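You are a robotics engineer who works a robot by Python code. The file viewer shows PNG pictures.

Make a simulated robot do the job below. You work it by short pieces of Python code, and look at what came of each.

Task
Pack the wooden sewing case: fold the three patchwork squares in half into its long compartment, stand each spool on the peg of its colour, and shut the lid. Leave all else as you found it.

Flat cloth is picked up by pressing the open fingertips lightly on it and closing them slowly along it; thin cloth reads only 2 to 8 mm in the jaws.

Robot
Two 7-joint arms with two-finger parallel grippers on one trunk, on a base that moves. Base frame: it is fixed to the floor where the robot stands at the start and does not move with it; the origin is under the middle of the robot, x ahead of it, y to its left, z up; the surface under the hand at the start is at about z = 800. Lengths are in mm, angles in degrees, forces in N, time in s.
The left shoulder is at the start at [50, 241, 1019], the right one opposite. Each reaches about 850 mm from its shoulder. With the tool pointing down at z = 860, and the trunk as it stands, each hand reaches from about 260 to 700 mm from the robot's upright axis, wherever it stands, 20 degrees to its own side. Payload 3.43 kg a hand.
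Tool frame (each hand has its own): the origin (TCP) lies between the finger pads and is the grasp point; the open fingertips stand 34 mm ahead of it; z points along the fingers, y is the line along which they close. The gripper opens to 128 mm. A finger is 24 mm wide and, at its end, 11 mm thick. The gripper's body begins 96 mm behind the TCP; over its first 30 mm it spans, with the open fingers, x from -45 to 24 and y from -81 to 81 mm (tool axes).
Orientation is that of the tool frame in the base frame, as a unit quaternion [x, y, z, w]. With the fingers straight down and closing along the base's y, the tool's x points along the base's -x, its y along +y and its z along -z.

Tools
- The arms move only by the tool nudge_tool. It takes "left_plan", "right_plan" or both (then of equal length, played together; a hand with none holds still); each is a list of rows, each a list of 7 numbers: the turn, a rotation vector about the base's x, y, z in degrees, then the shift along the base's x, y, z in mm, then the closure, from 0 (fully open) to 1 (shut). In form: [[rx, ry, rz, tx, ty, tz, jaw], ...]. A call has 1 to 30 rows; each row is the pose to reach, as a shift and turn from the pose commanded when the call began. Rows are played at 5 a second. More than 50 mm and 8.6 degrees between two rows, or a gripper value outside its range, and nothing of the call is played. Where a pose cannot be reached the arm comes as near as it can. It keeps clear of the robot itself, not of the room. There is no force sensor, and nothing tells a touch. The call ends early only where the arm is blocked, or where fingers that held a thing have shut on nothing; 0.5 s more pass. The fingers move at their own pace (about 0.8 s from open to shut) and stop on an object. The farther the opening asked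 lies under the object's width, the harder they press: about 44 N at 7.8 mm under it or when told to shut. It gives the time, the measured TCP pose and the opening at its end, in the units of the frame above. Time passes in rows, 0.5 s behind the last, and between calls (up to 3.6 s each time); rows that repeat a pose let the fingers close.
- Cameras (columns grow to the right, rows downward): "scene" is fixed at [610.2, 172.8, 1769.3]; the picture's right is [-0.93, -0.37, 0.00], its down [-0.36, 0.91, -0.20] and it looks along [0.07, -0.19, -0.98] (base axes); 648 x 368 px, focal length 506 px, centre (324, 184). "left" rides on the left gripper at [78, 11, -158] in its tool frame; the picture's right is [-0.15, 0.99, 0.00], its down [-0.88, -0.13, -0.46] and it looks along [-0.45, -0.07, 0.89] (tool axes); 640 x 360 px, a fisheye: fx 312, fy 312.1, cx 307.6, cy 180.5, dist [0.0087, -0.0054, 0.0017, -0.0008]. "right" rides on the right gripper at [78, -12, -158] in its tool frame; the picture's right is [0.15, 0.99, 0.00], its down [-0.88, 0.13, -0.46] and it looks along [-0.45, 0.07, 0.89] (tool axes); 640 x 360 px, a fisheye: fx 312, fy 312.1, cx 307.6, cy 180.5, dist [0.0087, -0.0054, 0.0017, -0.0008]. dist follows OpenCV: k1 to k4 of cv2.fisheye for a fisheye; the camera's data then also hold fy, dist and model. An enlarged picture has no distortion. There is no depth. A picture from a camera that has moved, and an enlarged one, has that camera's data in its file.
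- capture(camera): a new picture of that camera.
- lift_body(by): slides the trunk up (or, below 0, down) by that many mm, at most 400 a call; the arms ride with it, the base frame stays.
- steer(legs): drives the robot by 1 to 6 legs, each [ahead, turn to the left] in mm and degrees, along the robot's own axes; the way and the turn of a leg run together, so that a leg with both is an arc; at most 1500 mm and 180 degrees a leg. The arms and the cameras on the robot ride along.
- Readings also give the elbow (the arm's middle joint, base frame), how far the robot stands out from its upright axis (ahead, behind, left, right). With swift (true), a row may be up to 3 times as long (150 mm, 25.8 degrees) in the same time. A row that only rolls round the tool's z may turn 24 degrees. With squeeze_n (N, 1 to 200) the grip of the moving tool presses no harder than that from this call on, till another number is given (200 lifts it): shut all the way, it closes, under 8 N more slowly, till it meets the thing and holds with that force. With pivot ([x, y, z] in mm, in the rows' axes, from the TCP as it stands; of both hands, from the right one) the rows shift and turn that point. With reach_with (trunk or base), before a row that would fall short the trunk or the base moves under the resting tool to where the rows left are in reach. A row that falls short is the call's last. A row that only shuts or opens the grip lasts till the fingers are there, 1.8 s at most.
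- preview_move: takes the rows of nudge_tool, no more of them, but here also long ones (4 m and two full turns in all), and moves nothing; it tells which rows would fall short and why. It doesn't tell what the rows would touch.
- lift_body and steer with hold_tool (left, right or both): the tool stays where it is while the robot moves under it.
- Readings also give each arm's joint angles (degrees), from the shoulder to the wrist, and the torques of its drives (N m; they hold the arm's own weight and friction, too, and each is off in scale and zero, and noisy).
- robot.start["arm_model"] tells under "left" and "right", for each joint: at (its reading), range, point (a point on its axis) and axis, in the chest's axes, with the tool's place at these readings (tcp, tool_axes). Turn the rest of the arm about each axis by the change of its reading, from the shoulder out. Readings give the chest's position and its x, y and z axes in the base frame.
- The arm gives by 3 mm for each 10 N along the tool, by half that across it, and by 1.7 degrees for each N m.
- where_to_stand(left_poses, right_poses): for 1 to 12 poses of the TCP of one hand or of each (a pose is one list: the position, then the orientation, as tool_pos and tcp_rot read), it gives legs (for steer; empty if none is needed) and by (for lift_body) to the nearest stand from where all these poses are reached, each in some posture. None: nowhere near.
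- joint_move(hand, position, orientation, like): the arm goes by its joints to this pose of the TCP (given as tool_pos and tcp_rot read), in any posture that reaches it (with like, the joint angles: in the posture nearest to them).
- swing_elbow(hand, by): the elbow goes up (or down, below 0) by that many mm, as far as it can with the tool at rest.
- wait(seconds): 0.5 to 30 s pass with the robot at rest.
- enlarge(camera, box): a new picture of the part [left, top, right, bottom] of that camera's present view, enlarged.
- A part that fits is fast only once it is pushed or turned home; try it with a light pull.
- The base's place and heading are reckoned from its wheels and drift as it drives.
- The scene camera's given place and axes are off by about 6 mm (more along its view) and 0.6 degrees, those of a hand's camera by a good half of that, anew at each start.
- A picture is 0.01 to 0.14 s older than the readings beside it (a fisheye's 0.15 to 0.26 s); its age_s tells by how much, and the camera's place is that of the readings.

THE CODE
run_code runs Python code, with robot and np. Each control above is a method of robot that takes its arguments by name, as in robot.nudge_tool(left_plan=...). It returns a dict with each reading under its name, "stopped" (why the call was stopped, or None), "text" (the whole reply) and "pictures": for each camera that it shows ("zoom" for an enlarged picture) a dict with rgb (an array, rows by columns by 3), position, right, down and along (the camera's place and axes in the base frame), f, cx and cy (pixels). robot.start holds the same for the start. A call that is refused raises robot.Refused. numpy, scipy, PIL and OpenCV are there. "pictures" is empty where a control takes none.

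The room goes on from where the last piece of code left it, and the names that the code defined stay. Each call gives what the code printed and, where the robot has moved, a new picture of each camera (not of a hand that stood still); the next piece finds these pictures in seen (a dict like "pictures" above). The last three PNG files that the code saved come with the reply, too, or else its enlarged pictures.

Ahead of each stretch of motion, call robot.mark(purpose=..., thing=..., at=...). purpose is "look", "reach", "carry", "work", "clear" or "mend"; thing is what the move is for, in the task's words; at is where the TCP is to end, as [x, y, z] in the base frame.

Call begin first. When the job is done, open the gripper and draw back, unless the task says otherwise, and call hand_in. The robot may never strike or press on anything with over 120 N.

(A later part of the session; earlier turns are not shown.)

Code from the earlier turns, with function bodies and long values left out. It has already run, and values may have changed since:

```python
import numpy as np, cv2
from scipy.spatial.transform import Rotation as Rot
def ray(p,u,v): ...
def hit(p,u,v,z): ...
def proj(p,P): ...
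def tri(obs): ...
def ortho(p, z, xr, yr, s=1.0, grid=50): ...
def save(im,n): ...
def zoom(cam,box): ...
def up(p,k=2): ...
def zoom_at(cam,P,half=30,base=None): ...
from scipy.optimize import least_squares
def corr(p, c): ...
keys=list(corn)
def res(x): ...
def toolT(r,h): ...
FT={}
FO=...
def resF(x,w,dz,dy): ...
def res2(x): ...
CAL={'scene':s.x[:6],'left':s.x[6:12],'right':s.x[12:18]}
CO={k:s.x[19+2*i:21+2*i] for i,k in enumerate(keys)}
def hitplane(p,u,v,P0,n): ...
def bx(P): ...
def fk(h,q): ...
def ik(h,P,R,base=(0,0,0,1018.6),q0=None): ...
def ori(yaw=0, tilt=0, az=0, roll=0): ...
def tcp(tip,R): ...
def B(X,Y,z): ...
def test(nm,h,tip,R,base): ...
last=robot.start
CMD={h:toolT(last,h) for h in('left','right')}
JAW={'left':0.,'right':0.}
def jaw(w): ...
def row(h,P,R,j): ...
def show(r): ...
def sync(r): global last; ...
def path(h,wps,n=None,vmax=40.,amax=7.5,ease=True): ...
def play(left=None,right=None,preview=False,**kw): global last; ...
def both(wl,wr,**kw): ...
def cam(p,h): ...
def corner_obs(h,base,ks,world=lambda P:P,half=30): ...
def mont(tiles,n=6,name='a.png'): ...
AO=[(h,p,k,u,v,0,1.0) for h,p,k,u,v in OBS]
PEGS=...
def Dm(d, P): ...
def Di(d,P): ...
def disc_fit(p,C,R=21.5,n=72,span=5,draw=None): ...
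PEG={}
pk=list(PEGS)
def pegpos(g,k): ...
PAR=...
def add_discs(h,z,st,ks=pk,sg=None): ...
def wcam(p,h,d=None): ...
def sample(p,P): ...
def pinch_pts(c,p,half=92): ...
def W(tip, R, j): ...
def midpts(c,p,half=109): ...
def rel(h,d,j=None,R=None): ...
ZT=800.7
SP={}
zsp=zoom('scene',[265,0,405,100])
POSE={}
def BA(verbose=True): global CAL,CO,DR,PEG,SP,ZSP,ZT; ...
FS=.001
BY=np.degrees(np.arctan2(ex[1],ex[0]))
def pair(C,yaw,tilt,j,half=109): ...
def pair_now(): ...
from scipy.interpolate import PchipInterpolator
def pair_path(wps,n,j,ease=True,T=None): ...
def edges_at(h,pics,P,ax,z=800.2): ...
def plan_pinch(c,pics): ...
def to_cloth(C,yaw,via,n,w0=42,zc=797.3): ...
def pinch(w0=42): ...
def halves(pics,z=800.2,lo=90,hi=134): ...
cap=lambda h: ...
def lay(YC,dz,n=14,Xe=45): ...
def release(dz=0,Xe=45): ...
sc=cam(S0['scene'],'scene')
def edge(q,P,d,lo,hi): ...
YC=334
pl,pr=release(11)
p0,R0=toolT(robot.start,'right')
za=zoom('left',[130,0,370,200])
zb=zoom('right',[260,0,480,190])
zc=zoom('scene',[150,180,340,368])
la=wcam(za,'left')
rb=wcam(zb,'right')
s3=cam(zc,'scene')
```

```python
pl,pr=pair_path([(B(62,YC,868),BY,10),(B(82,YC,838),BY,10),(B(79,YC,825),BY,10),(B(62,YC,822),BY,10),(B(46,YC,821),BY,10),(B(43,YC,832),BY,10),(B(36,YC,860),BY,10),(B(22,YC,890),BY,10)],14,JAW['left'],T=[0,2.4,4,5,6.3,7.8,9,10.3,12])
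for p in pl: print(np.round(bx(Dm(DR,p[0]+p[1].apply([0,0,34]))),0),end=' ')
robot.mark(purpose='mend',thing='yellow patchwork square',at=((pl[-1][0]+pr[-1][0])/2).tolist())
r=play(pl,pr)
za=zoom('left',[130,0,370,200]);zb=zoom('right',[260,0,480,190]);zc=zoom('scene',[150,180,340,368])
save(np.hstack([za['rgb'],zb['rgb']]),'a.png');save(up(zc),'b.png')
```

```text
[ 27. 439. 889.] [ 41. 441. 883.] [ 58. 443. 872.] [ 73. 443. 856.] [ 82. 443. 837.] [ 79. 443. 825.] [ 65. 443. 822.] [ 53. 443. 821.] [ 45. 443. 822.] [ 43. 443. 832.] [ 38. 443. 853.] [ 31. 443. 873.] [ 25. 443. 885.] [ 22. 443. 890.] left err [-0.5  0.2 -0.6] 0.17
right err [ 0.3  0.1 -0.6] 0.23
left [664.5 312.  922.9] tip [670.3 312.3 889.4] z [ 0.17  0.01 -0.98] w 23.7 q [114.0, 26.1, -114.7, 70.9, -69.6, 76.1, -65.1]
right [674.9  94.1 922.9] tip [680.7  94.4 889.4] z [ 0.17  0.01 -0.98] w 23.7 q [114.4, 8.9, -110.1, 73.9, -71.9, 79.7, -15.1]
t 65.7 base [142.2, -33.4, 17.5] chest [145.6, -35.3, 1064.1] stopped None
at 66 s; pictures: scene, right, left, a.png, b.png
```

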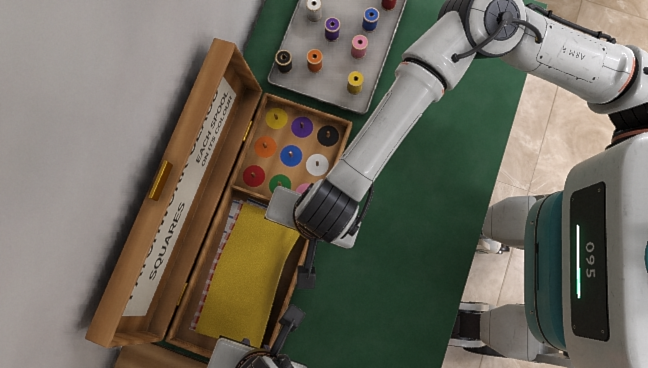

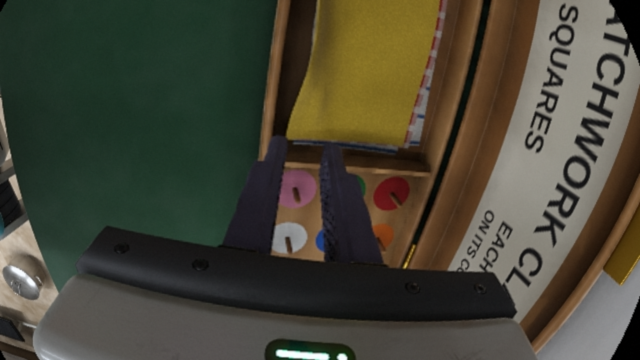

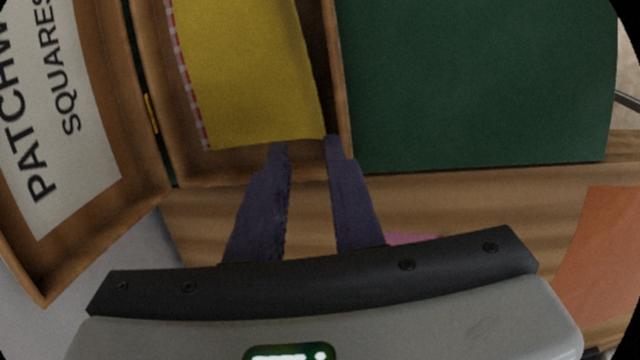

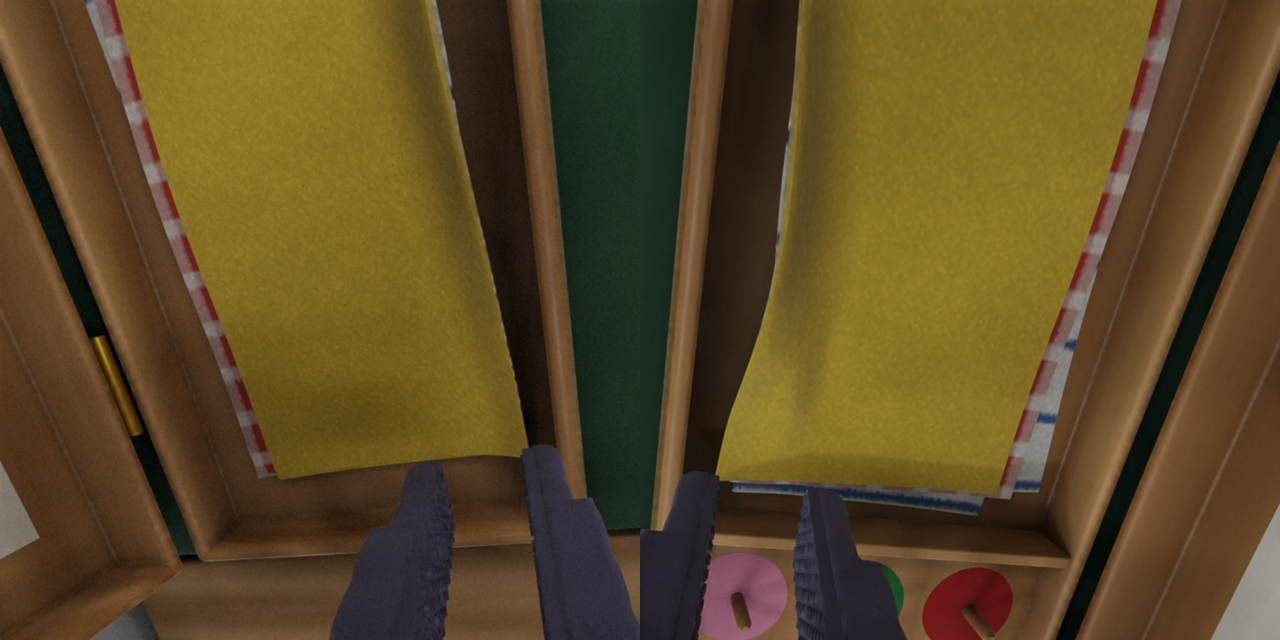

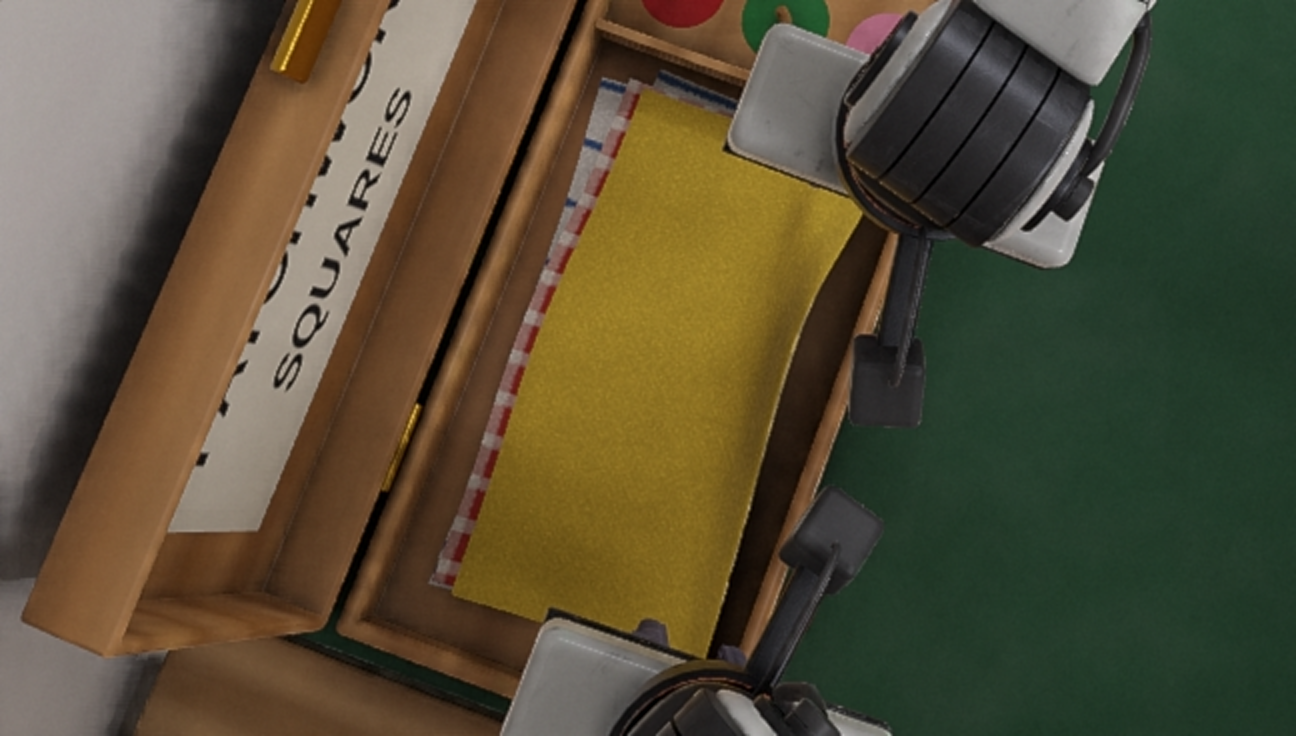

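```python
ss=cam(zsp,'scene')
for k in('yellow','pink'):
    f=disc_fit(ss,SP[k],R=14,span=1.2);g=disc_fit(ss,SP[k],R=4.5,span=1.2);print(k,f,g)
for z in(800,802,804): print(z,np.linalg.norm(hit(ss,792/2,694/2,z)[:2]-SP['yellow'][:2]),np.linalg.norm(hit(ss,820/2,434/2,z)[:2]-SP['pink'][:2]))
TILT=18;G=np.array([0,0,22.])
def hori(yaw): return ori(yaw,TILT,yaw)
base=(145.5,-35.3,17.5,1064)
for k in('red','yellow','pink','black'):
    for z in(854,910): q,e=ik('right',np.r_[PEG[k][:2],z]-hori(BY).apply(G),hori(BY),base);print('peg',k,np.round(q),round(e,1))
for k in pk:
    yw=np.clip(np.degrees(np.arctan2(SP[k][1]+120,SP[k][0]-265)),-40,0);q,e=ik('right',np.r_[SP[k][:2],837]-hori(yw).apply(G),hori(yw),base);print('sp',k,round(yw),np.round(q),round(e,1))
```

```text
yellow (array([ 695.64, -214.77,  846.76]), np.float64(13.611944656167482), np.float64(1.0)) (array([ 695.77, -215.03,  846.76]), np.float64(4.9594402496776695), np.float64(0.9166666666666666))
pink (array([ 715.64, -288.97,  846.76]), np.float64(15.575614462621566), np.float64(0.6388888888888888)) (array([ 715.7 , -289.26,  846.76]), np.float64(4.818999196798248), np.float64(0.8888888888888888))
800 14.07662317080356 13.895804262761933
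802 14.868454439101662 14.848152705647903
804 15.661250541003856 15.801565590413826
peg red [ 113.   11. -127.   63.  -70.   64. -120.] 0.0
peg red [ 118.   10. -127.   60.  -65.   69. -124.] 0.0
peg yellow [ 117.   32. -127.   80.  -79.   63. -122.] 0.0
peg yellow [ 122.   31. -127.   77.  -73.   68. -126.] 0.0
peg pink [ 122.   16. -127.   92.  -77.   62.  -98.] 0.0
peg pink [ 129.   16. -127.   90.  -69.   65. -103.] 0.0
peg black [ 124.   40. -127.  108.  -87.   65. -102.] 0.0
peg black [ 132.   39. -127.  105.  -79.   69. -107.] 0.0
sp black -8 [ 114.   43. -127.   77.  -83.   65. -124.] 0.0
sp white -21 [ 117.   59. -127.   80.  -89.   69. -123.] 0.0
sp pink -21 [ 125.   70. -127.  112.  -99.   78. -102.] 0.0
sp purple -20 [ 121.   64. -127.   95.  -94.   72. -113.] 0.0
sp blue -27 [ 126.   79. -127.  109. -102.   81. -105.] 0.0
sp green -30 [ 120.   71. -127.   80.  -94.   73. -124.] 0.0
sp yellow -12 [ 124.   61. -127.  116.  -97.   74.  -97.] 0.0
sp orange -12 [ 119.   54. -127.   94.  -91.   68. -113.] 0.0
sp red -34 [ 130.   89. -127.  110. -106.   87. -107.] 0.0
at 66 s; pictures: none, as the robot has not moved
```

```python
def WG(P,R,j): return (Di(DR,np.array(P,float)-R.apply(G)),Rot.from_euler('z',-DR[2],degrees=True)*R,j)
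def spath(h,wps,n=None,T=None,v=38.,e0=(.45,.8),e1=(.7,.35)):
    """wps: told-frame (P,R,jaw); smooth curve, eased"""
    Ps=np.array([CMD[h][0]]+[w[0] for w in wps]);R0=CMD[h][1];rv=np.array([np.zeros(3)]+[np.degrees((w[1]*R0.inv()).as_rotvec()) for w in wps]);J=np.array([JAW[h]]+[w[2] for w in wps])
    V=np.c_[Ps,rv,J]
    if T is None: T=np.r_[0,np.cumsum(np.maximum(np.maximum(np.linalg.norm(np.diff(Ps,axis=0),axis=1)/v,np.linalg.norm(np.diff(rv,axis=0),axis=1)/6.8),.6))]
    fixed=n is not None
    if n is None: n=int(np.ceil(T[-1]+len(e0)-sum(e0)+len(e1)-sum(e1)))
    while True:
        w=np.ones(n)
        if n>=len(e0)+len(e1):
            w[:len(e0)]=e0
            if len(e1): w[-len(e1):]=e1
        U=PchipInterpolator(T,V)(np.minimum(np.cumsum(w)/w.sum()*T[-1],T[-1]));d=np.diff(np.r_[V[:1],U],axis=0)
        if fixed or(np.linalg.norm(d[:,:3],axis=1).max()<48.5 and np.linalg.norm(d[:,3:6],axis=1).max()<8.3): break
        n+=1
    return [(u[:3],Rot.from_rotvec(np.radians(u[3:6]))*R0,float(np.clip(u[6],0,1))) for u in U]
ZG=ZSP-10
def syaw(k): return BY if SP[k][1]>-320 else -10
def grasp_wps(k):
    R=hori(syaw(k));P=np.r_[SP[k][:2],ZG]
    return [WG(P+[0,0,48],R,jaw(46)),WG(P+[0,0,22],R,jaw(46)),WG(P,R,jaw(46))]
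k='yellow'
pr=spath('right',[WG([675,-60,925],ori(-45,14,0),jaw(40))]+grasp_wps(k))
pl=spath('left',[W([520,345,930],ori(60),jaw(60))],n=len(pr))
print(len(pr),play(pl,pr,preview=True))
robot.mark(purpose='reach',thing='yellow spool',at=pr[-1][0].tolist())
r=play(pl,pr)
```

```text
18 every row is in reach
left err [-0.2  0.8 -0.4] 0.13
right err [ 0.5  0.1 -0.9] 0.25
left [514.3 347.2 963.6] tip [514.4 347.2 929.6] z [ 0.  0. -1.] w 59.7 q [124.2, 46.7, -112.4, 96.1, -67.1, 91.4, -91.9]
right [ 686.9 -213.1  856.8] tip [ 697.5 -212.7  824.5] z [ 0.31  0.01 -0.95] w 44.1 q [117.9, 66.4, -119.5, 117.6, -98.8, 74.1, -114.0]
t 69.7 base [142.2, -33.3, 17.5] chest [145.7, -35.3, 1064.1] stopped None
at 70 s; pictures: scene, right, left
```

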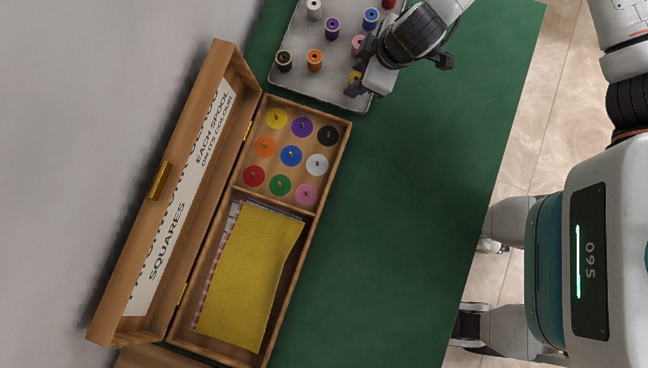

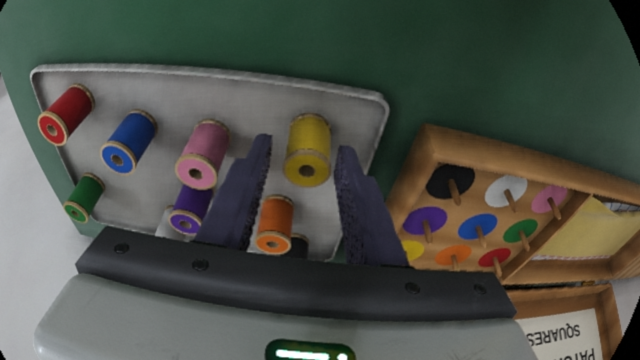

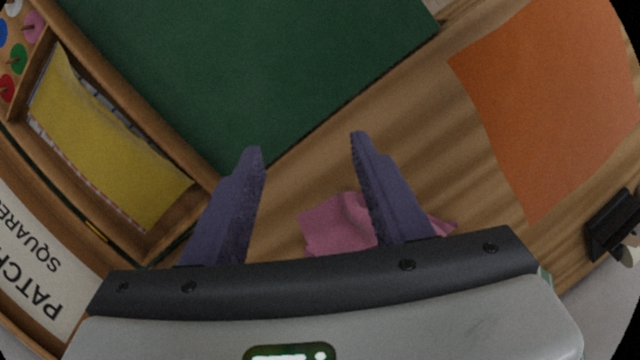

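```python
HB=[245,85,365,205]
def top_fit(z,P,R=13.6):
    q=cam(z,'right');f=disc_fit(q,P,R=4.9,span=2.5,n=48);g=disc_fit(q,f[0] if f else P,R=R,span=.7);return f,g
zg=zoom('right',HB);f,g=top_fit(zg,Di(DR,SP[k]));print(Di(DR,SP[k]),f,g)
zg2=zoom('right',[30,70,240,240]);zg3=zoom('right',[400,150,570,280])
def close_on(k):
    robot.mark(purpose='reach',thing=k+' spool',at=CMD['right'][0].tolist())
    return play(right=[rel('right',[0,0,0],jaw(34)),rel('right',[0,0,0],jaw(22)),rel('right',[0,0,0],jaw(22))])
r=close_on(k)
zh=zoom('right',HB);print(top_fit(zh,Di(DR,SP[k])))
save(np.hstack([zg['rgb'],zh['rgb']]),'a.png');save(np.hstack([zg2['rgb'],zg3['rgb']]),'b.png')
PICK={k:(toolT(last,'right'),zh)}
```

```text
[ 693.24 -212.92  846.76] (array([ 691.05, -210.8 ,  846.76]), np.float64(5.376390394635175), np.float64(0.9791666666666666)) (array([ 690.92, -210.84,  846.76]), np.float64(13.395133930006402), np.float64(1.0))
right err [ 0.2  0.9 -0.9] 0.3
left [514.3 347.1 963.3] tip [514.3 347.2 929.3] z [-0.  0. -1.] w 59.7 q [124.2, 46.7, -112.4, 96.1, -67.1, 91.4, -91.9]
right [ 686.6 -212.3  856.8] tip [ 697.2 -211.9  824.5] z [ 0.31  0.01 -0.95] w 28.8 q [117.8, 66.4, -119.4, 117.7, -98.9, 74.1, -113.9]
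t 70.9 base [142.2, -33.3, 17.5] chest [145.6, -35.2, 1064.1] stopped None
((array([ 695.24, -212.04,  846.76]), np.float64(5.546740011633838), np.float64(0.9583333333333334)), (array([ 695.16, -212.09,  846.76]), np.float64(13.789851420598982), np.float64(1.0)))
at 71 s; pictures: scene, right, a.png, b.png
```

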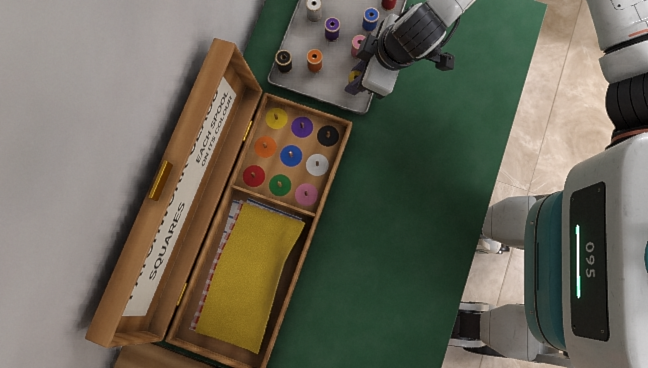

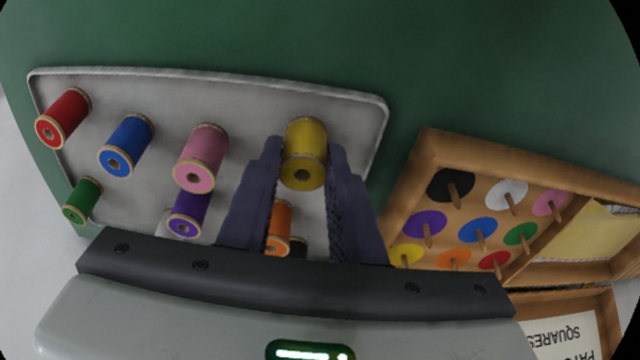

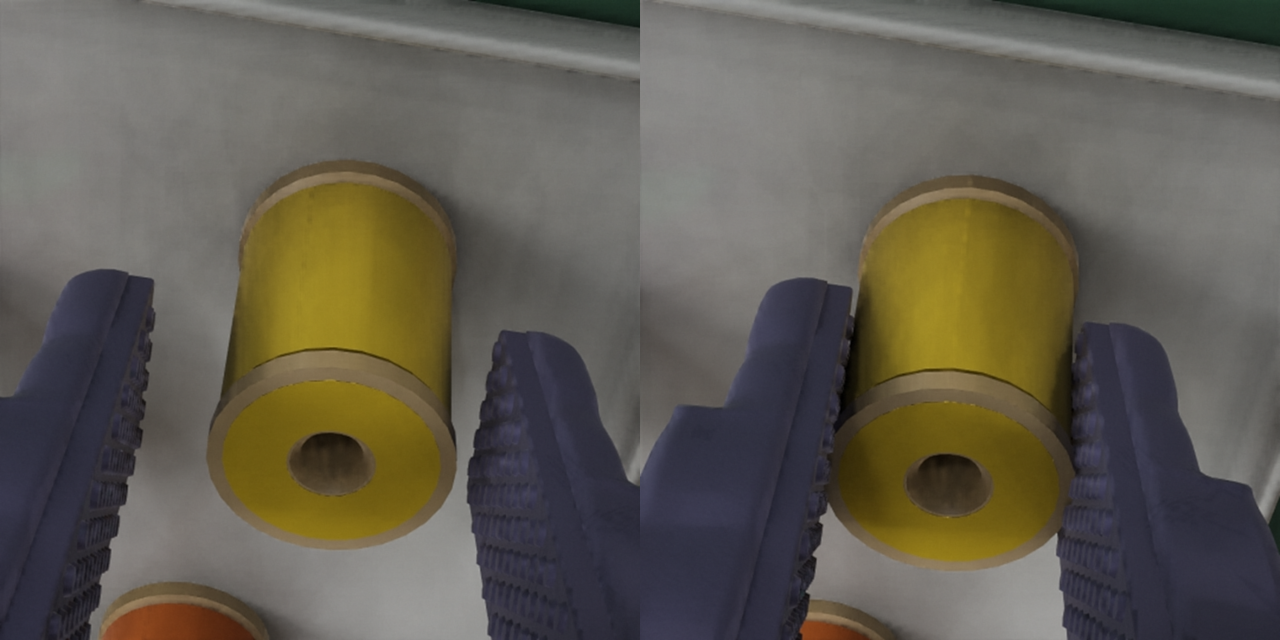

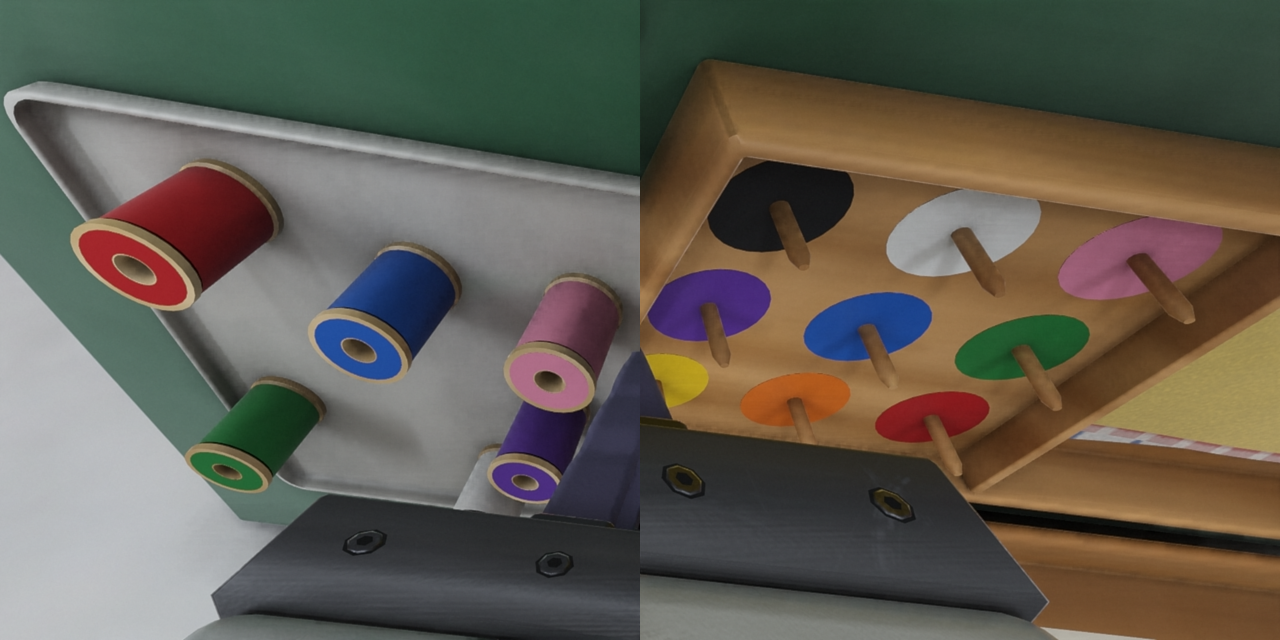

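```python
zh=zoom('right',HB);zg2=zoom('right',[30,70,240,240]);zg3=zoom('right',[400,150,570,280])
print(top_fit(zh,Di(DR,SP['yellow'])))
def add_tops(z,st,ks):
    q=cam(z,'right')
    for kk in ks:
        C=Di(DR,SP[kk]);f=disc_fit(q,C,R=5.2,span=3,n=48)
        if f is None: print(kk,None);continue
        g=disc_fit(q,f[0],R=13.6,span=.7);print(kk,np.round(f[0]-C,2),round(f[1],2),round(f[2],2),None if g is None else (np.round(g[0]-C,2),round(g[1],2),round(g[2],2)))
        if f[2]>.7: AO.append(('right',z,'S'+kk,*proj(q,f[0])[0],st,1.))
add_tops(zg2,2,['red','blue','pink','green','purple']);add_discs('right',zg3,2,['black','white','pink','purple','blue','green','orange','red'])
```

```text
((array([ 695.23, -212.06,  846.76]), np.float64(5.54769559065068), np.float64(0.9583333333333334)), (array([ 695.16, -212.08,  846.76]), np.float64(13.782160322696132), np.float64(1.0)))
red [ 2.29 -0.02  0.  ] 5.76 0.9 (array([2.28, 0.02, 0.  ]), np.float64(13.71), np.float64(1.0))
blue [2.3  0.84 0.  ] 5.67 0.98 (array([2.2 , 0.96, 0.  ]), np.float64(13.69), np.float64(1.0))
pink [2.35 1.99 0.  ] 5.33 0.96 (array([3.27, 2.32, 0.  ]), np.float64(14.91), np.float64(0.62))
green [ 4.62 -0.17  0.  ] 5.45 0.85 (array([ 4.13, -0.05,  0.  ]), np.float64(13.69), np.float64(0.94))
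purple [3.19 1.49 0.  ] 5.8 0.98 (array([3.11, 1.54, 0.  ]), np.float64(13.63), np.float64(0.99))
right black [1.29 3.09 0.  ] 21.7 0.72
right white [1.31 3.75 0.  ] 21.86 0.82
right pink [1.35 4.31 0.  ] 21.89 0.81
right purple [1.89 3.22 0.  ] 21.77 0.86
right blue [1.88 3.79 0.  ] 21.85 0.97
right green [1.83 4.37 0.  ] 21.82 0.97
right orange [2.57 3.95 0.  ] 21.88 0.89
right red [2.55 4.57 0.  ] 21.9 0.93
at 71 s; pictures: 201_zoom.png, 202_zoom.png, 203_zoom.png
```

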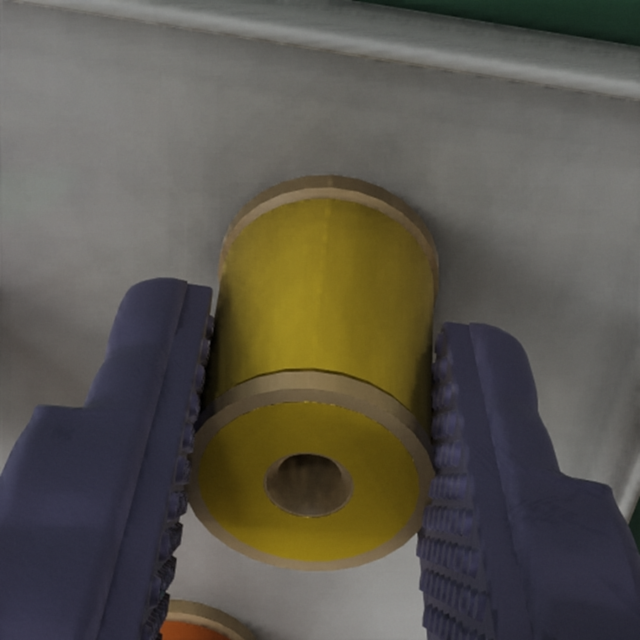

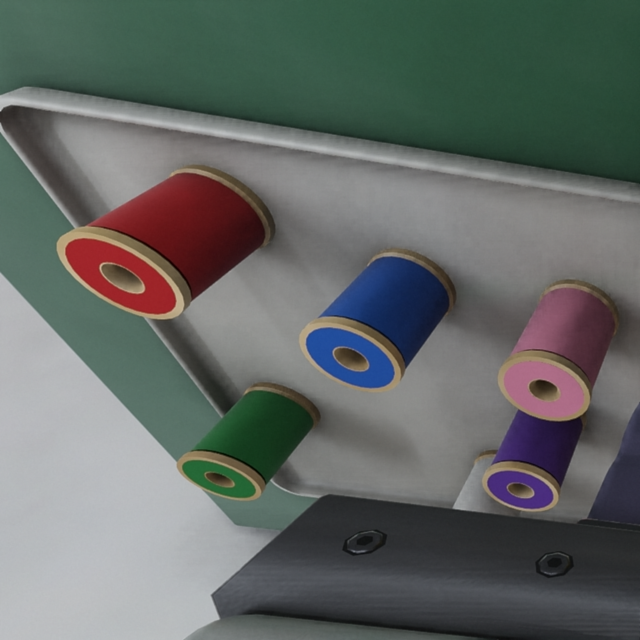

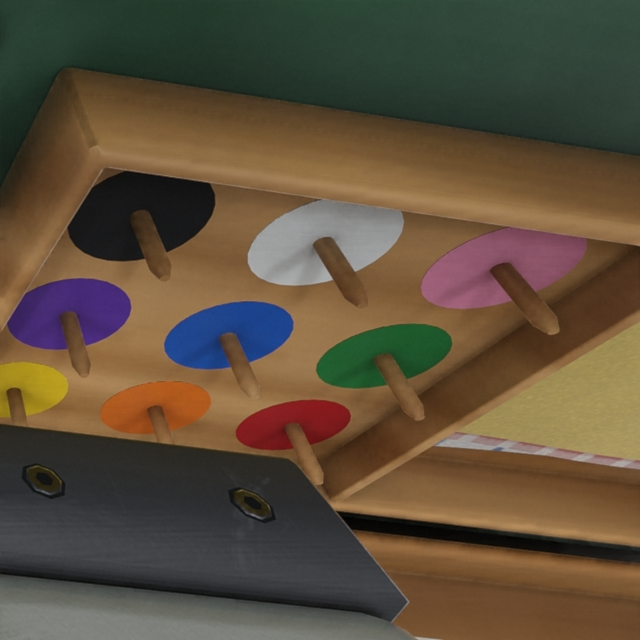

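```python
AO=[o for o in AO if not(o[5]==1 and o[6]==3.0)]
src=None
import types
def BA(verbose=True):
    global CAL,ZT,CO,DR,PEG,SP,ZSP
    hs=['scene','left','right'];ob=list(AO)
    for h,sg,sx,u,v in FO: ob.append((h,FT[h,sg],('F',sg,sx),u,v,0,2.5))
    pid=[];Rs=[];O=[];D=[];SG=[]
    for h,p,k,u,v,st,sg in ob:
        key=(h,tuple(np.round(p['position'],0)))
        if h!='scene' and not isinstance(k,tuple): POSE.setdefault(key,np.zeros(6));pid.append(list(POSE).index(key))
        else: pid.append(-1)
        R=np.stack([p['right'],p['down'],p['along']],1);U,_,Vt=np.linalg.svd(R);Rs.append(U@Vt);O.append(p['position'])
        d=np.linalg.solve(R,ray(p,u,v));D.append(d/np.linalg.norm(d));SG.append(max(sg/p['f']*(D[-1][2]**1.5 if 'model' not in p else 1),2.5e-4))
    Rs,O,D,SG,pid=map(np.array,(Rs,O,D,SG,pid));hi=np.array([hs.index(o[0]) for o in ob]);st=np.array([0 if o[0]=='scene' else o[5] for o in ob])
    E1=np.cross(D,[0,1,0]);E1/=np.linalg.norm(E1,axis=1)[:,None];E2=np.cross(D,E1)
    PAR['pose']=np.array(list(POSE.values())).ravel()
    names=list(PAR);ix=np.r_[0,np.cumsum([len(PAR[n]) for n in names])]
    def un(x): return {n:x[ix[i]:ix[i+1]] for i,n in enumerate(names)}
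    T0={h:toolT(robot.start,h) for h in hs[1:]};T0={h:(p,R.as_matrix()) for h,(p,R) in T0.items()}
    def f(x):
        a=un(x);c=a['cal'].reshape(3,6);pt={k:pegpos(a['grid'],k) for k in pk}
        for i,k in enumerate(keys): pt[k]=[*a['co'][2*i:2*i+2],a['zt'][0]]
        for i,k in enumerate(pk): pt['S'+k]=[*a['sp'][2*i:2*i+2],a['zs'][0]]
        w,dz,dy=a['fing']
        P=np.array([T0[o[0]][0]+T0[o[0]][1]@[o[2][2]*w,o[2][1]*(64.05+dy),34+dz] if isinstance(o[2],tuple) else pt[o[2]] for o in ob],float)
        d=np.r_[0,0,0,a['drift']].reshape(-1,3)[st];cs,sn=np.cos(np.radians(d[:,2])),np.sin(np.radians(d[:,2]))
        X=P[:,0]-600-d[:,0];Y=P[:,1]-d[:,1];P=np.c_[cs*X+sn*Y+600,-sn*X+cs*Y,P[:,2]]
        e=np.r_[a['pose'],np.zeros(6)].reshape(-1,6)[pid];cc=c[hi]+e
        V=np.einsum('nji,nj->ni',Rs,P-O)-cc[:,3:];V=Rot.from_rotvec(-np.radians(cc[:,:3])).apply(V);V/=np.linalg.norm(V,axis=1)[:,None]
        r=np.c_[(V*E1).sum(1),(V*E2).sum(1)]/SG[:,None]
        return np.r_[r.ravel(),c[0]/[.4,.4,.4,4,4,8],(c[1:]/[.25,.25,.25,2.2,2.2,4.5]).ravel(),a['drift']/30,(a['pose'].reshape(-1,6)/[.07,.07,.07,.6,.6,.6]).ravel(),dz/1.5,dy/1.,(a['zt']-800.7)/1.,a['fs']/FS]
    s=least_squares(f,np.concatenate([PAR[n] for n in names]),loss='soft_l1',f_scale=2,x_scale='jac')
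    PAR.update(un(s.x));sd=un(np.sqrt(np.diag(np.linalg.pinv(s.jac.T@s.jac))))
    for i,k in enumerate(POSE): POSE[k]=PAR['pose'][6*i:6*i+6]
    c=PAR['cal'];CAL={'scene':c[:6],'left':c[6:12],'right':c[12:]};ZT=PAR['zt'][0];CO={k:PAR['co'][2*i:2*i+2] for i,k in enumerate(keys)}
    DR=PAR['drift'][-3:];PEG={k:pegpos(PAR['grid'],k) for k in PEGS};ZSP=PAR['zs'][0];SP={k:np.r_[PAR['sp'][2*i:2*i+2],ZSP] for i,k in enumerate(pk)}
    if verbose:
        for n in('cal','zt','zs','fing','grid','drift'):print(n,PAR[n],'+-',sd[n])
        e=s.fun[:2*len(ob)].reshape(-1,2);print('cost',s.cost,'rms',np.sqrt((e**2).mean()),[(ob[i][0],ob[i][2],ob[i][5],np.round(e[i],1)) for i in range(len(ob)) if abs(e[i]).max()>2.5])
        if verbose>1:
            for k,v in POSE.items(): print(k[0],np.array(k[1]),v)
POSE={};BA(2)
f,g=top_fit(zh,Di(DR,SP['yellow']));p,R=toolT(last,'right');print(g,Di(DR,SP['yellow']),R.inv().apply(g[0]-p))
```

```text
cal [-0.22  0.21 -0.22 -0.46  3.16  9.13  0.15 -0.1   0.37  1.   -0.1  -3.01  0.   -0.01 -0.21  3.15 -1.02 -6.18] +- [0.12 0.11 0.08 2.   2.06 1.75 0.08 0.06 0.06 0.28 0.59 0.98 0.07 0.06 0.06 0.27 0.56 0.97]
zt [800.18] +- [0.88]
zs [847.38] +- [1.]
fing [11.62 -2.    0.21] +- [0.1  1.14 0.29]
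grid [755.54 -31.7  819.89   2.22   1.  ] +- [0.91 0.73 0.92 0.09 0.  ]
drift [ 0.71  6.93  0.84  2.08 -2.08 -0.36] +- [0.86 0.88 0.08 0.94 0.8  0.08]
cost 29.22003966973538 rms 0.3393104315873616 []
right [ 353. -103. 1266.] [-0.   -0.03 -0.03  0.    0.03  0.02]
left [ 321.  200. 1250.] [ 0.03 -0.02  0.02 -0.07  0.01 -0.04]
right [ 387. -293. 1266.] [-0.02 -0.06  0.06 -0.97  0.37  0.15]
left [ 505.  -13. 1250.] [ 0.01 -0.02  0.04 -0.3   0.08  0.54]
left [ 634.   20. 1206.] [-0.04 -0.03 -0.02 -0.57  0.35 -0.43]
right [ 680.  -23. 1206.] [-0.    0.01 -0.06  0.08  0.04 -0.27]
left [ 505. -348. 1161.] [-0.06  0.01 -0.03 -0.05  0.84  0.27]
right [ 508. -411. 1160.] [ 0.03  0.02 -0.09 -0.2  -0.54 -0.31]
right [ 564. -230.  984.] [ 0.03 -0.02  0.04 -0.49 -0.56 -0.04]
(array([ 694.47, -212.15,  847.38]), np.float64(13.617985373000142), np.float64(1.0)) [ 693.6  -211.44  847.38] [-4.54 -0.18 11.4 ]
at 71 s; pictures: none, as the robot has not moved
```

```python
HS=45.
def inhand(z,r,ztop):
    p,R=toolT(r,'right');P=p+R.apply([-3.1,0,12.5]);P[2]=ztop
    f,g=top_fit(z,P);C=g[0] if g is not None and g[2]>.7 and abs(g[1]-13.6)<.5 else f[0]
    print('top',np.round(C,2),'hole',np.round(f[0],2),round(f[2],2),'R',None if g is None else (round(g[1],2),round(g[2],2)))
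    return R.inv().apply(C-p)
def WT(top,R,Tt,j,off=np.zeros(3)):
    Rt=Rot.from_euler('z',-DR[2],degrees=True)*R;return (Di(DR,top)+off-Rt.apply(Tt),Rt,j)
OFF=np.zeros(3)
def carry(k,Tt,clear=872,hover=8):
    j=JAW['right'];R0=hori(syaw(k));R1=hori(BY);A=SP[k];Z=PEG[k][2];Q=PEG[k]
    d=(Q-A)*[1,1,0];u=d/np.linalg.norm(d)
    w=[(CMD['right'][0]+[0,0,30],CMD['right'][1],j),
       WT(np.r_[(A+10*u)[:2],max(clear-12,862)+HS],R0,Tt,j),
       WT(np.r_[(A+.45*d)[:2],clear+10+HS],hori((syaw(k)+BY)/2),Tt,j),
       WT(np.r_[(Q-8*u)[:2],clear+HS],R1,Tt,j,OFF),
       WT(np.r_[Q[:2],Z+22+hover+HS],R1,Tt,j,OFF)]
    return spath('right',w,v=36)
Tt=inhand(zh,last,ZSP);print(Tt)
pr=carry(k,Tt);t=play(right=pr,preview=True);print(len(pr),t)
robot.mark(purpose='carry',thing='yellow spool',at=pr[-1][0].tolist())
r=play(right=pr)
def rest():
    global last
    last=robot.wait(seconds=.5);return last
rest();zv=zoom('right',[215,40,395,220]);zh=zoom('right',HB);save(np.hstack([zv['rgb'],zh['rgb']]),'a.png')
```

```text
top [ 694.47 -212.16  847.38] hole [ 694.55 -212.12  847.38] 0.96 R (np.float64(13.62), np.float64(1.0))
[-4.53 -0.19 11.4 ]
9 every row is in reach
right err [ 0.7 -0.3 -0.6] 0.28
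left [514.3 347.  963.6] tip [514.3 347.1 929.6] z [-0.  0. -1.] w 59.7 q [124.2, 46.7, -112.4, 96.1, -67.1, 91.4, -91.9]
right [802.3 -87.7 903.7] tip [812.9 -87.3 871.4] z [ 0.31  0.01 -0.95] w 28.8 q [110.9, 35.2, -111.8, 79.5, -87.0, 74.2, -122.2]
t 73.7 base [142.2, -33.3, 17.5] chest [145.6, -35.3, 1064.7] stopped None
at 74 s; pictures: scene, right, a.png
```

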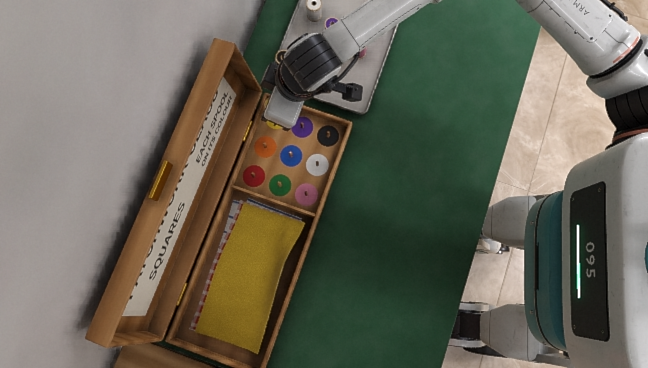

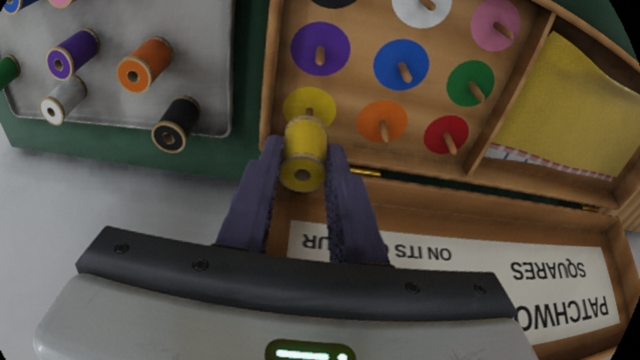

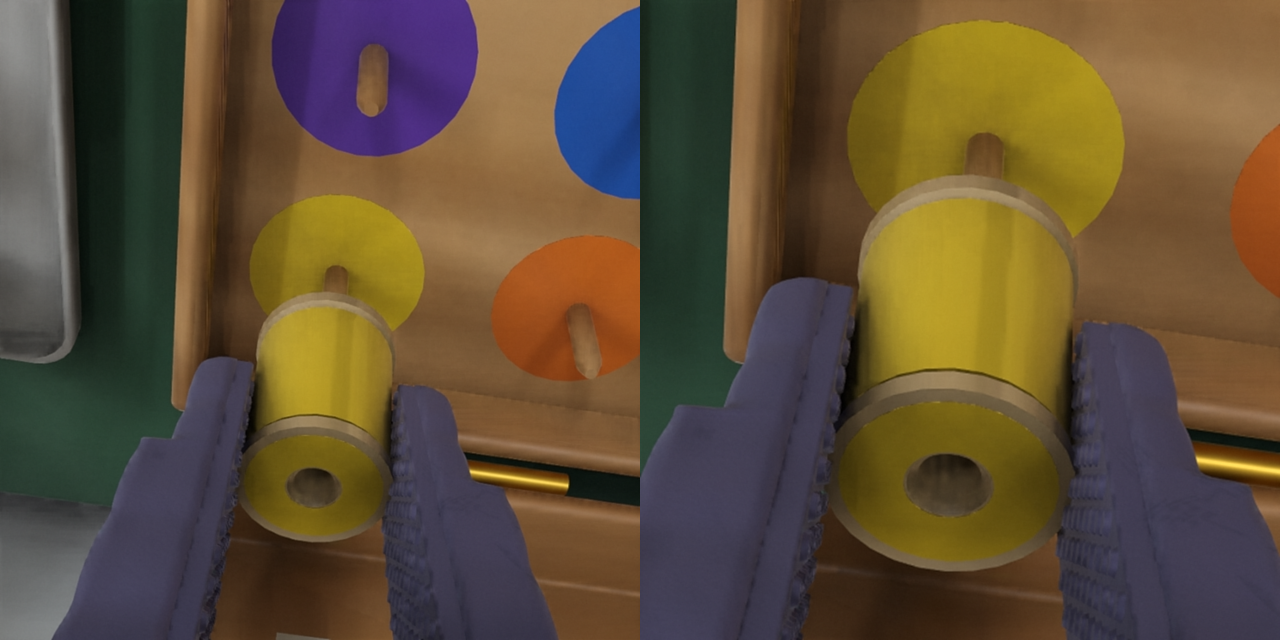

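```python
def locate(z,ks,verbose=True):
    """shift (told frame) of the peg board against the model, from the patches in picture z"""
    q=cam(z,'right');ob=[]
    for kk in ks:
        C=Di(DR,PEG[kk])+OFF;u,v=proj(q,C)[0]
        if not(25<u<615 and 25<v<615): continue
        f=disc_fit(q,C,span=2.5)
        if f is None or f[2]<.5 or abs(f[1]-21.45)>.6: continue
        ob.append((kk,f));
        if verbose: print(' ',kk,np.round(f[0]-Di(DR,PEG[kk]),2),round(f[1],2),round(f[2],2))
    return ob
zw=zoom('right',[275,0,525,165]);ob=locate(zw,pk);ob2=locate(zh,['yellow'])
p,R=toolT(last,'right');print('top now',p+R.apply(Tt),'peg',Di(DR,PEG[k]));print(inhand(zh,last,(p+R.apply(Tt))[2]))
save(zw['rgb'],'a.png')
```

```text
black [-0.32  0.41  0.  ] 21.4 1.0
  white [-0.26  0.49  0.  ] 21.57 1.0
  pink [-0.22  0.56  0.  ] 21.56 1.0
  purple [-0.22  0.44  0.  ] 21.45 1.0
  blue [-0.2   0.49  0.  ] 21.5 1.0
  green [-0.17  0.56  0.  ] 21.48 0.99
  yellow [-0.26  0.41  0.  ] 21.49 0.81
  orange [-0.09  0.5   0.  ] 21.52 0.99
  red [-0.09  0.56  0.  ] 21.5 0.97
  yellow [-0.22  0.37  0.  ] 21.51 0.82
top now [810.17 -87.67 894.18] peg [809.4  -87.27 819.89]
top [810.15 -87.71 894.18] hole [810.23 -87.71 894.18] 1.0 R (np.float64(13.61), np.float64(0.99))
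[-4.51 -0.23 11.4 ]
at 74 s; pictures: a.png
```

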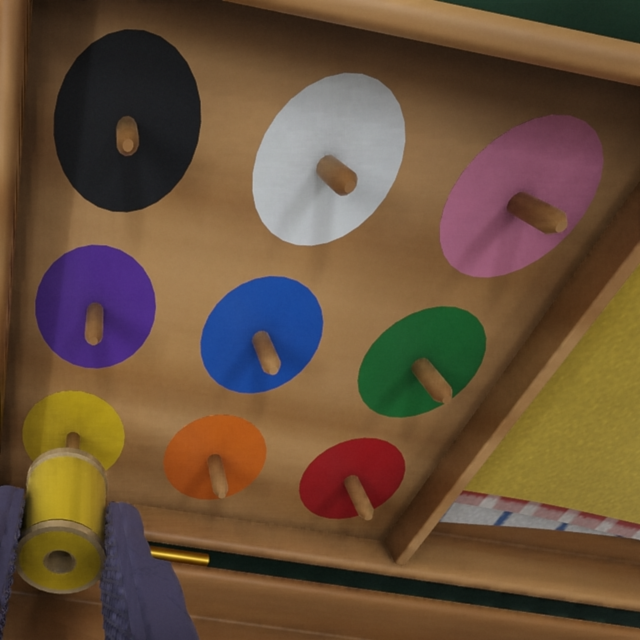

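```python
OFF=np.array([-.22,.45,0])
def seat(k,Tt,peg):
    p,R=toolT(last,'right');top=p+R.apply(Tt);d=np.r_[peg[:2]-top[:2],0];dz=PEG[k][2]+HS-.3-(CMD['right'][0]+CMD['right'][1].apply(Tt))[2]
    print('corr',np.round(d,2),'dz',round(dz,1))
    pr=[rel('right',d+[0,0,dz*f]) for f in(.1,.28,.52,.76,.92,1)]
    robot.mark(purpose='carry',thing=k+' spool',at=pr[-1][0].tolist())
    return play(right=pr)
r=seat(k,Tt,Di(DR,PEG[k])+OFF);rest();zh=zoom('right',HB);p,R=toolT(last,'right');print(p-CMD['right'][0],inhand(zh,last,(p+R.apply(Tt))[2]),Tt)
save(zh['rgb'],'a.png')
```

```text
corr [-0.99  0.85  0.  ] dz -30.3
right err [ 0.4  0.2 -0.2] 0.25
left [514.4 346.9 963.6] tip [514.4 347.  929.6] z [-0.  0. -1.] w 59.7 q [124.2, 46.7, -112.4, 96.1, -67.1, 91.4, -91.8]
right [801.  -86.4 873.8] tip [811.6 -86.  841.5] z [ 0.31  0.01 -0.95] w 28.8 q [108.1, 35.3, -112.7, 80.7, -89.3, 71.4, -120.3]
t 76.3 base [142.2, -33.4, 17.5] chest [145.7, -35.3, 1064.7] stopped None
top [808.89 -86.23 864.38] hole [808.89 -86.23 864.38] 1.0 R (np.float64(14.58), np.float64(0.68))
[ 0.42  0.18 -0.23] [-4.56 -0.13 11.41] [-4.53 -0.19 11.4 ]
at 77 s; pictures: scene, right, a.png
```

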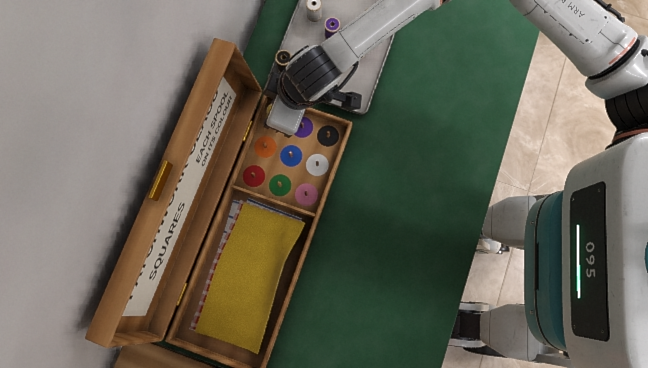

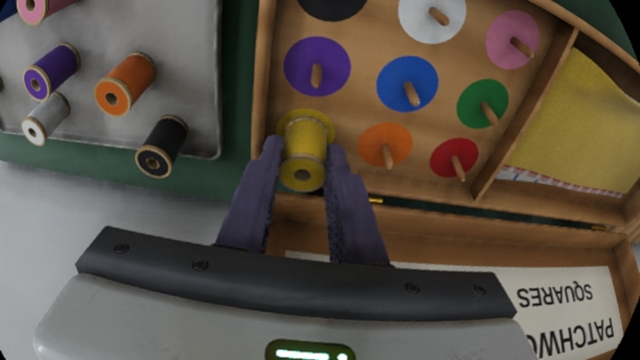

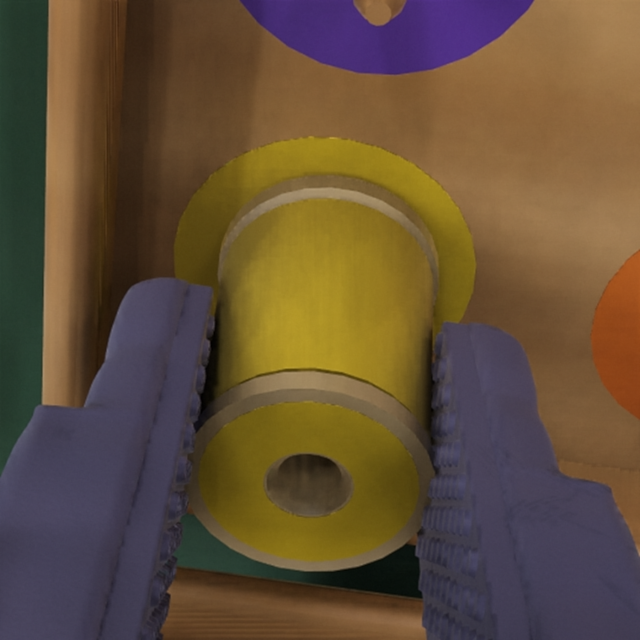

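```python
ZG=ZSP-10
def next_spool(prev,k):
    j=jaw(41);p0,R0=CMD['right']
    robot.mark(purpose='clear',thing=prev+' spool',at=(p0+[0,0,34]).tolist())
    head=[rel('right',[0,0,0],j),rel('right',[0,0,0],j),rel('right',[0,0,6],j),rel('right',[0,0,20],j),rel('right',[0,0,36],j)]
    A=PEG[prev];Q=SP[k];d=(Q-A)*[1,1,0];u=d/np.linalg.norm(d);R=hori(syaw(k))
    keep=CMD['right'],JAW['right'];CMD['right']=head[-1][:2];JAW['right']=j
    body=spath('right',[WG(np.r_[(A+22*u)[:2],905],hori(BY),j),WG(np.r_[(A+.6*d)[:2],903],R,jaw(46)),WG(np.r_[(Q-6*u)[:2],ZG+46],R,jaw(46)),WG(np.r_[Q[:2],ZG+22],R,jaw(46)),WG(np.r_[Q[:2],ZG],R,jaw(46))],v=36,e0=(.7,))
    CMD['right'],JAW['right']=keep
    P=body[-1];tail=[(P[0],P[1],jaw(w)) for w in(38,22,22)]
    pr=head+body+tail;t=play(right=pr,preview=True)
    if not t.startswith('every'): print(t);return None
    robot.mark(purpose='reach',thing=k+' spool',at=P[0].tolist())
    r=play(right=pr);zh=zoom('right',HB);Tt=inhand(zh,r,ZSP);print('in hand',Tt);return zh,Tt
k='orange';zh,Tt=next_spool('yellow',k);save(zh['rgb'],'a.png')
```

```text
right err [-0.1  0.3 -0.1] 0.14
left [514.4 347.  963.6] tip [514.4 347.1 929.6] z [-0.  0. -1.] w 59.7 q [124.2, 46.7, -112.4, 96.1, -67.1, 91.4, -91.9]
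right [ 777.9 -223.8  858.2] tip [ 788.4 -223.4  825.9] z [ 0.31  0.01 -0.95] w 29.1 q [112.8, 58.3, -117.7, 95.2, -93.1, 69.5, -128.5]
t 81.1 base [142.2, -33.3, 17.5] chest [145.6, -35.3, 1064.5] stopped None
top [ 785.43 -223.61  847.38] hole [ 785.56 -223.6   847.38] 1.0 R (np.float64(13.6), np.float64(1.0))
in hand [-3.82 -0.15 12.61]
at 81 s; pictures: scene, right, a.png
```

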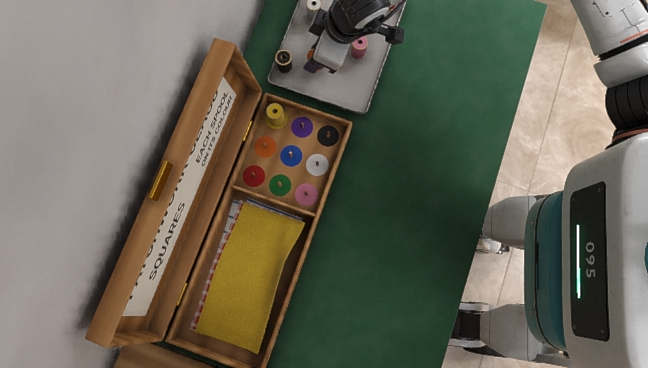

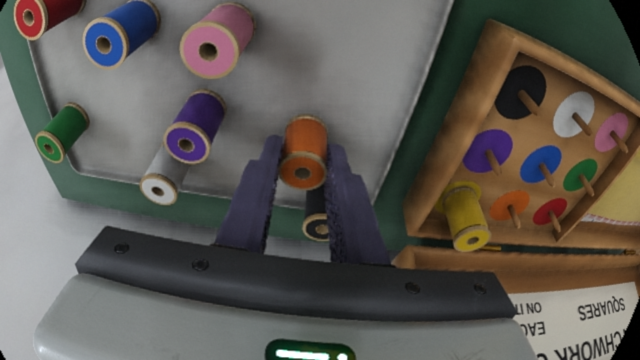

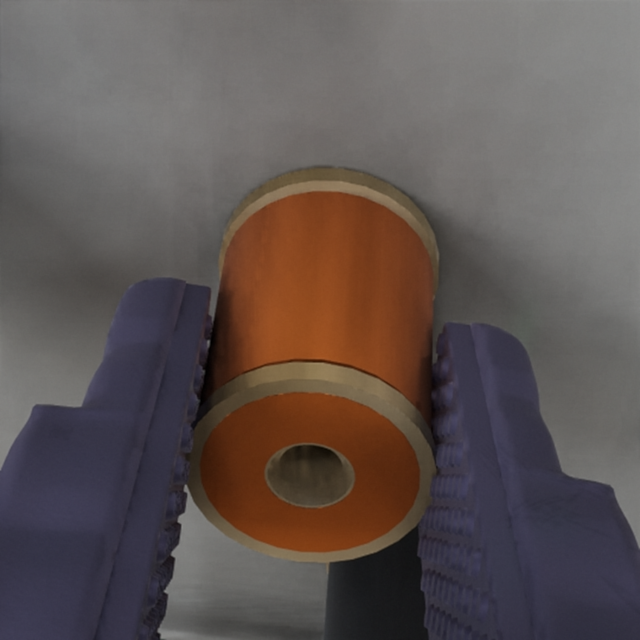

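```python
def place(k,Tt,clear=877):
    global OFF
    pr=carry(k,Tt,clear=clear);t=play(right=pr,preview=True)
    if not t.startswith('every'): print(t);return False
    robot.mark(purpose='carry',thing=k+' spool',at=(pr[-1][0]-[0,0,30]).tolist())
    r=play(right=pr)
    if r['stopped']: return False
    zh=zoom('right',HB);cap('right');cap('right');zh=zoom('right',HB)
    p,R=toolT(r,'right');T2=inhand(zh,r,(p+R.apply(Tt))[2]);print('in hand',T2,'slip',np.round(T2-Tt,2))
    ob=locate(zh,[k]);imgs=[zh['rgb']]
    if not ob or np.linalg.norm(T2-Tt)>1 or np.linalg.norm(ob[0][1][0]-Di(DR,PEG[k])-OFF)>1.6:
        save(zh['rgb'],'a.png');print('not lowered');return False
    r=seat(k,T2,(ob[0][1][0]+Di(DR,PEG[k])+OFF)/2);cap('right');cap('right');z2=zoom('right',HB);p,R=toolT(r,'right');print('slip',np.round(inhand(z2,r,(p+R.apply(Tt))[2])-Tt,2))
    save(np.hstack([zh['rgb'],z2['rgb']]),'a.png');return True
print(place(k,Tt))
```

```text
right err [-0.1  0.3 -0.4] 0.14
left [514.4 347.  963.7] tip [514.4 347.1 929.7] z [-0.  0. -1.] w 59.7 q [124.2, 46.7, -112.4, 96.1, -67.1, 91.4, -91.9]
right [798.8 -25.7 905.3] tip [809.3 -25.3 873. ] z [ 0.31  0.01 -0.95] w 29.1 q [109.3, 25.3, -110.6, 72.5, -85.5, 75.0, -119.4]
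t 83.5 base [142.2, -33.3, 17.5] chest [145.6, -35.3, 1064.1] stopped None
top [806.27 -25.5  894.48] hole [806.35 -25.51 894.48] 1.0 R (np.float64(13.6), np.float64(1.0))
in hand [-3.77 -0.13 12.59] slip [ 0.05  0.02 -0.02]
  orange [-3.38  0.43  0.  ] 21.05 0.85
not lowered
False
at 84 s; pictures: scene, right, a.png
```

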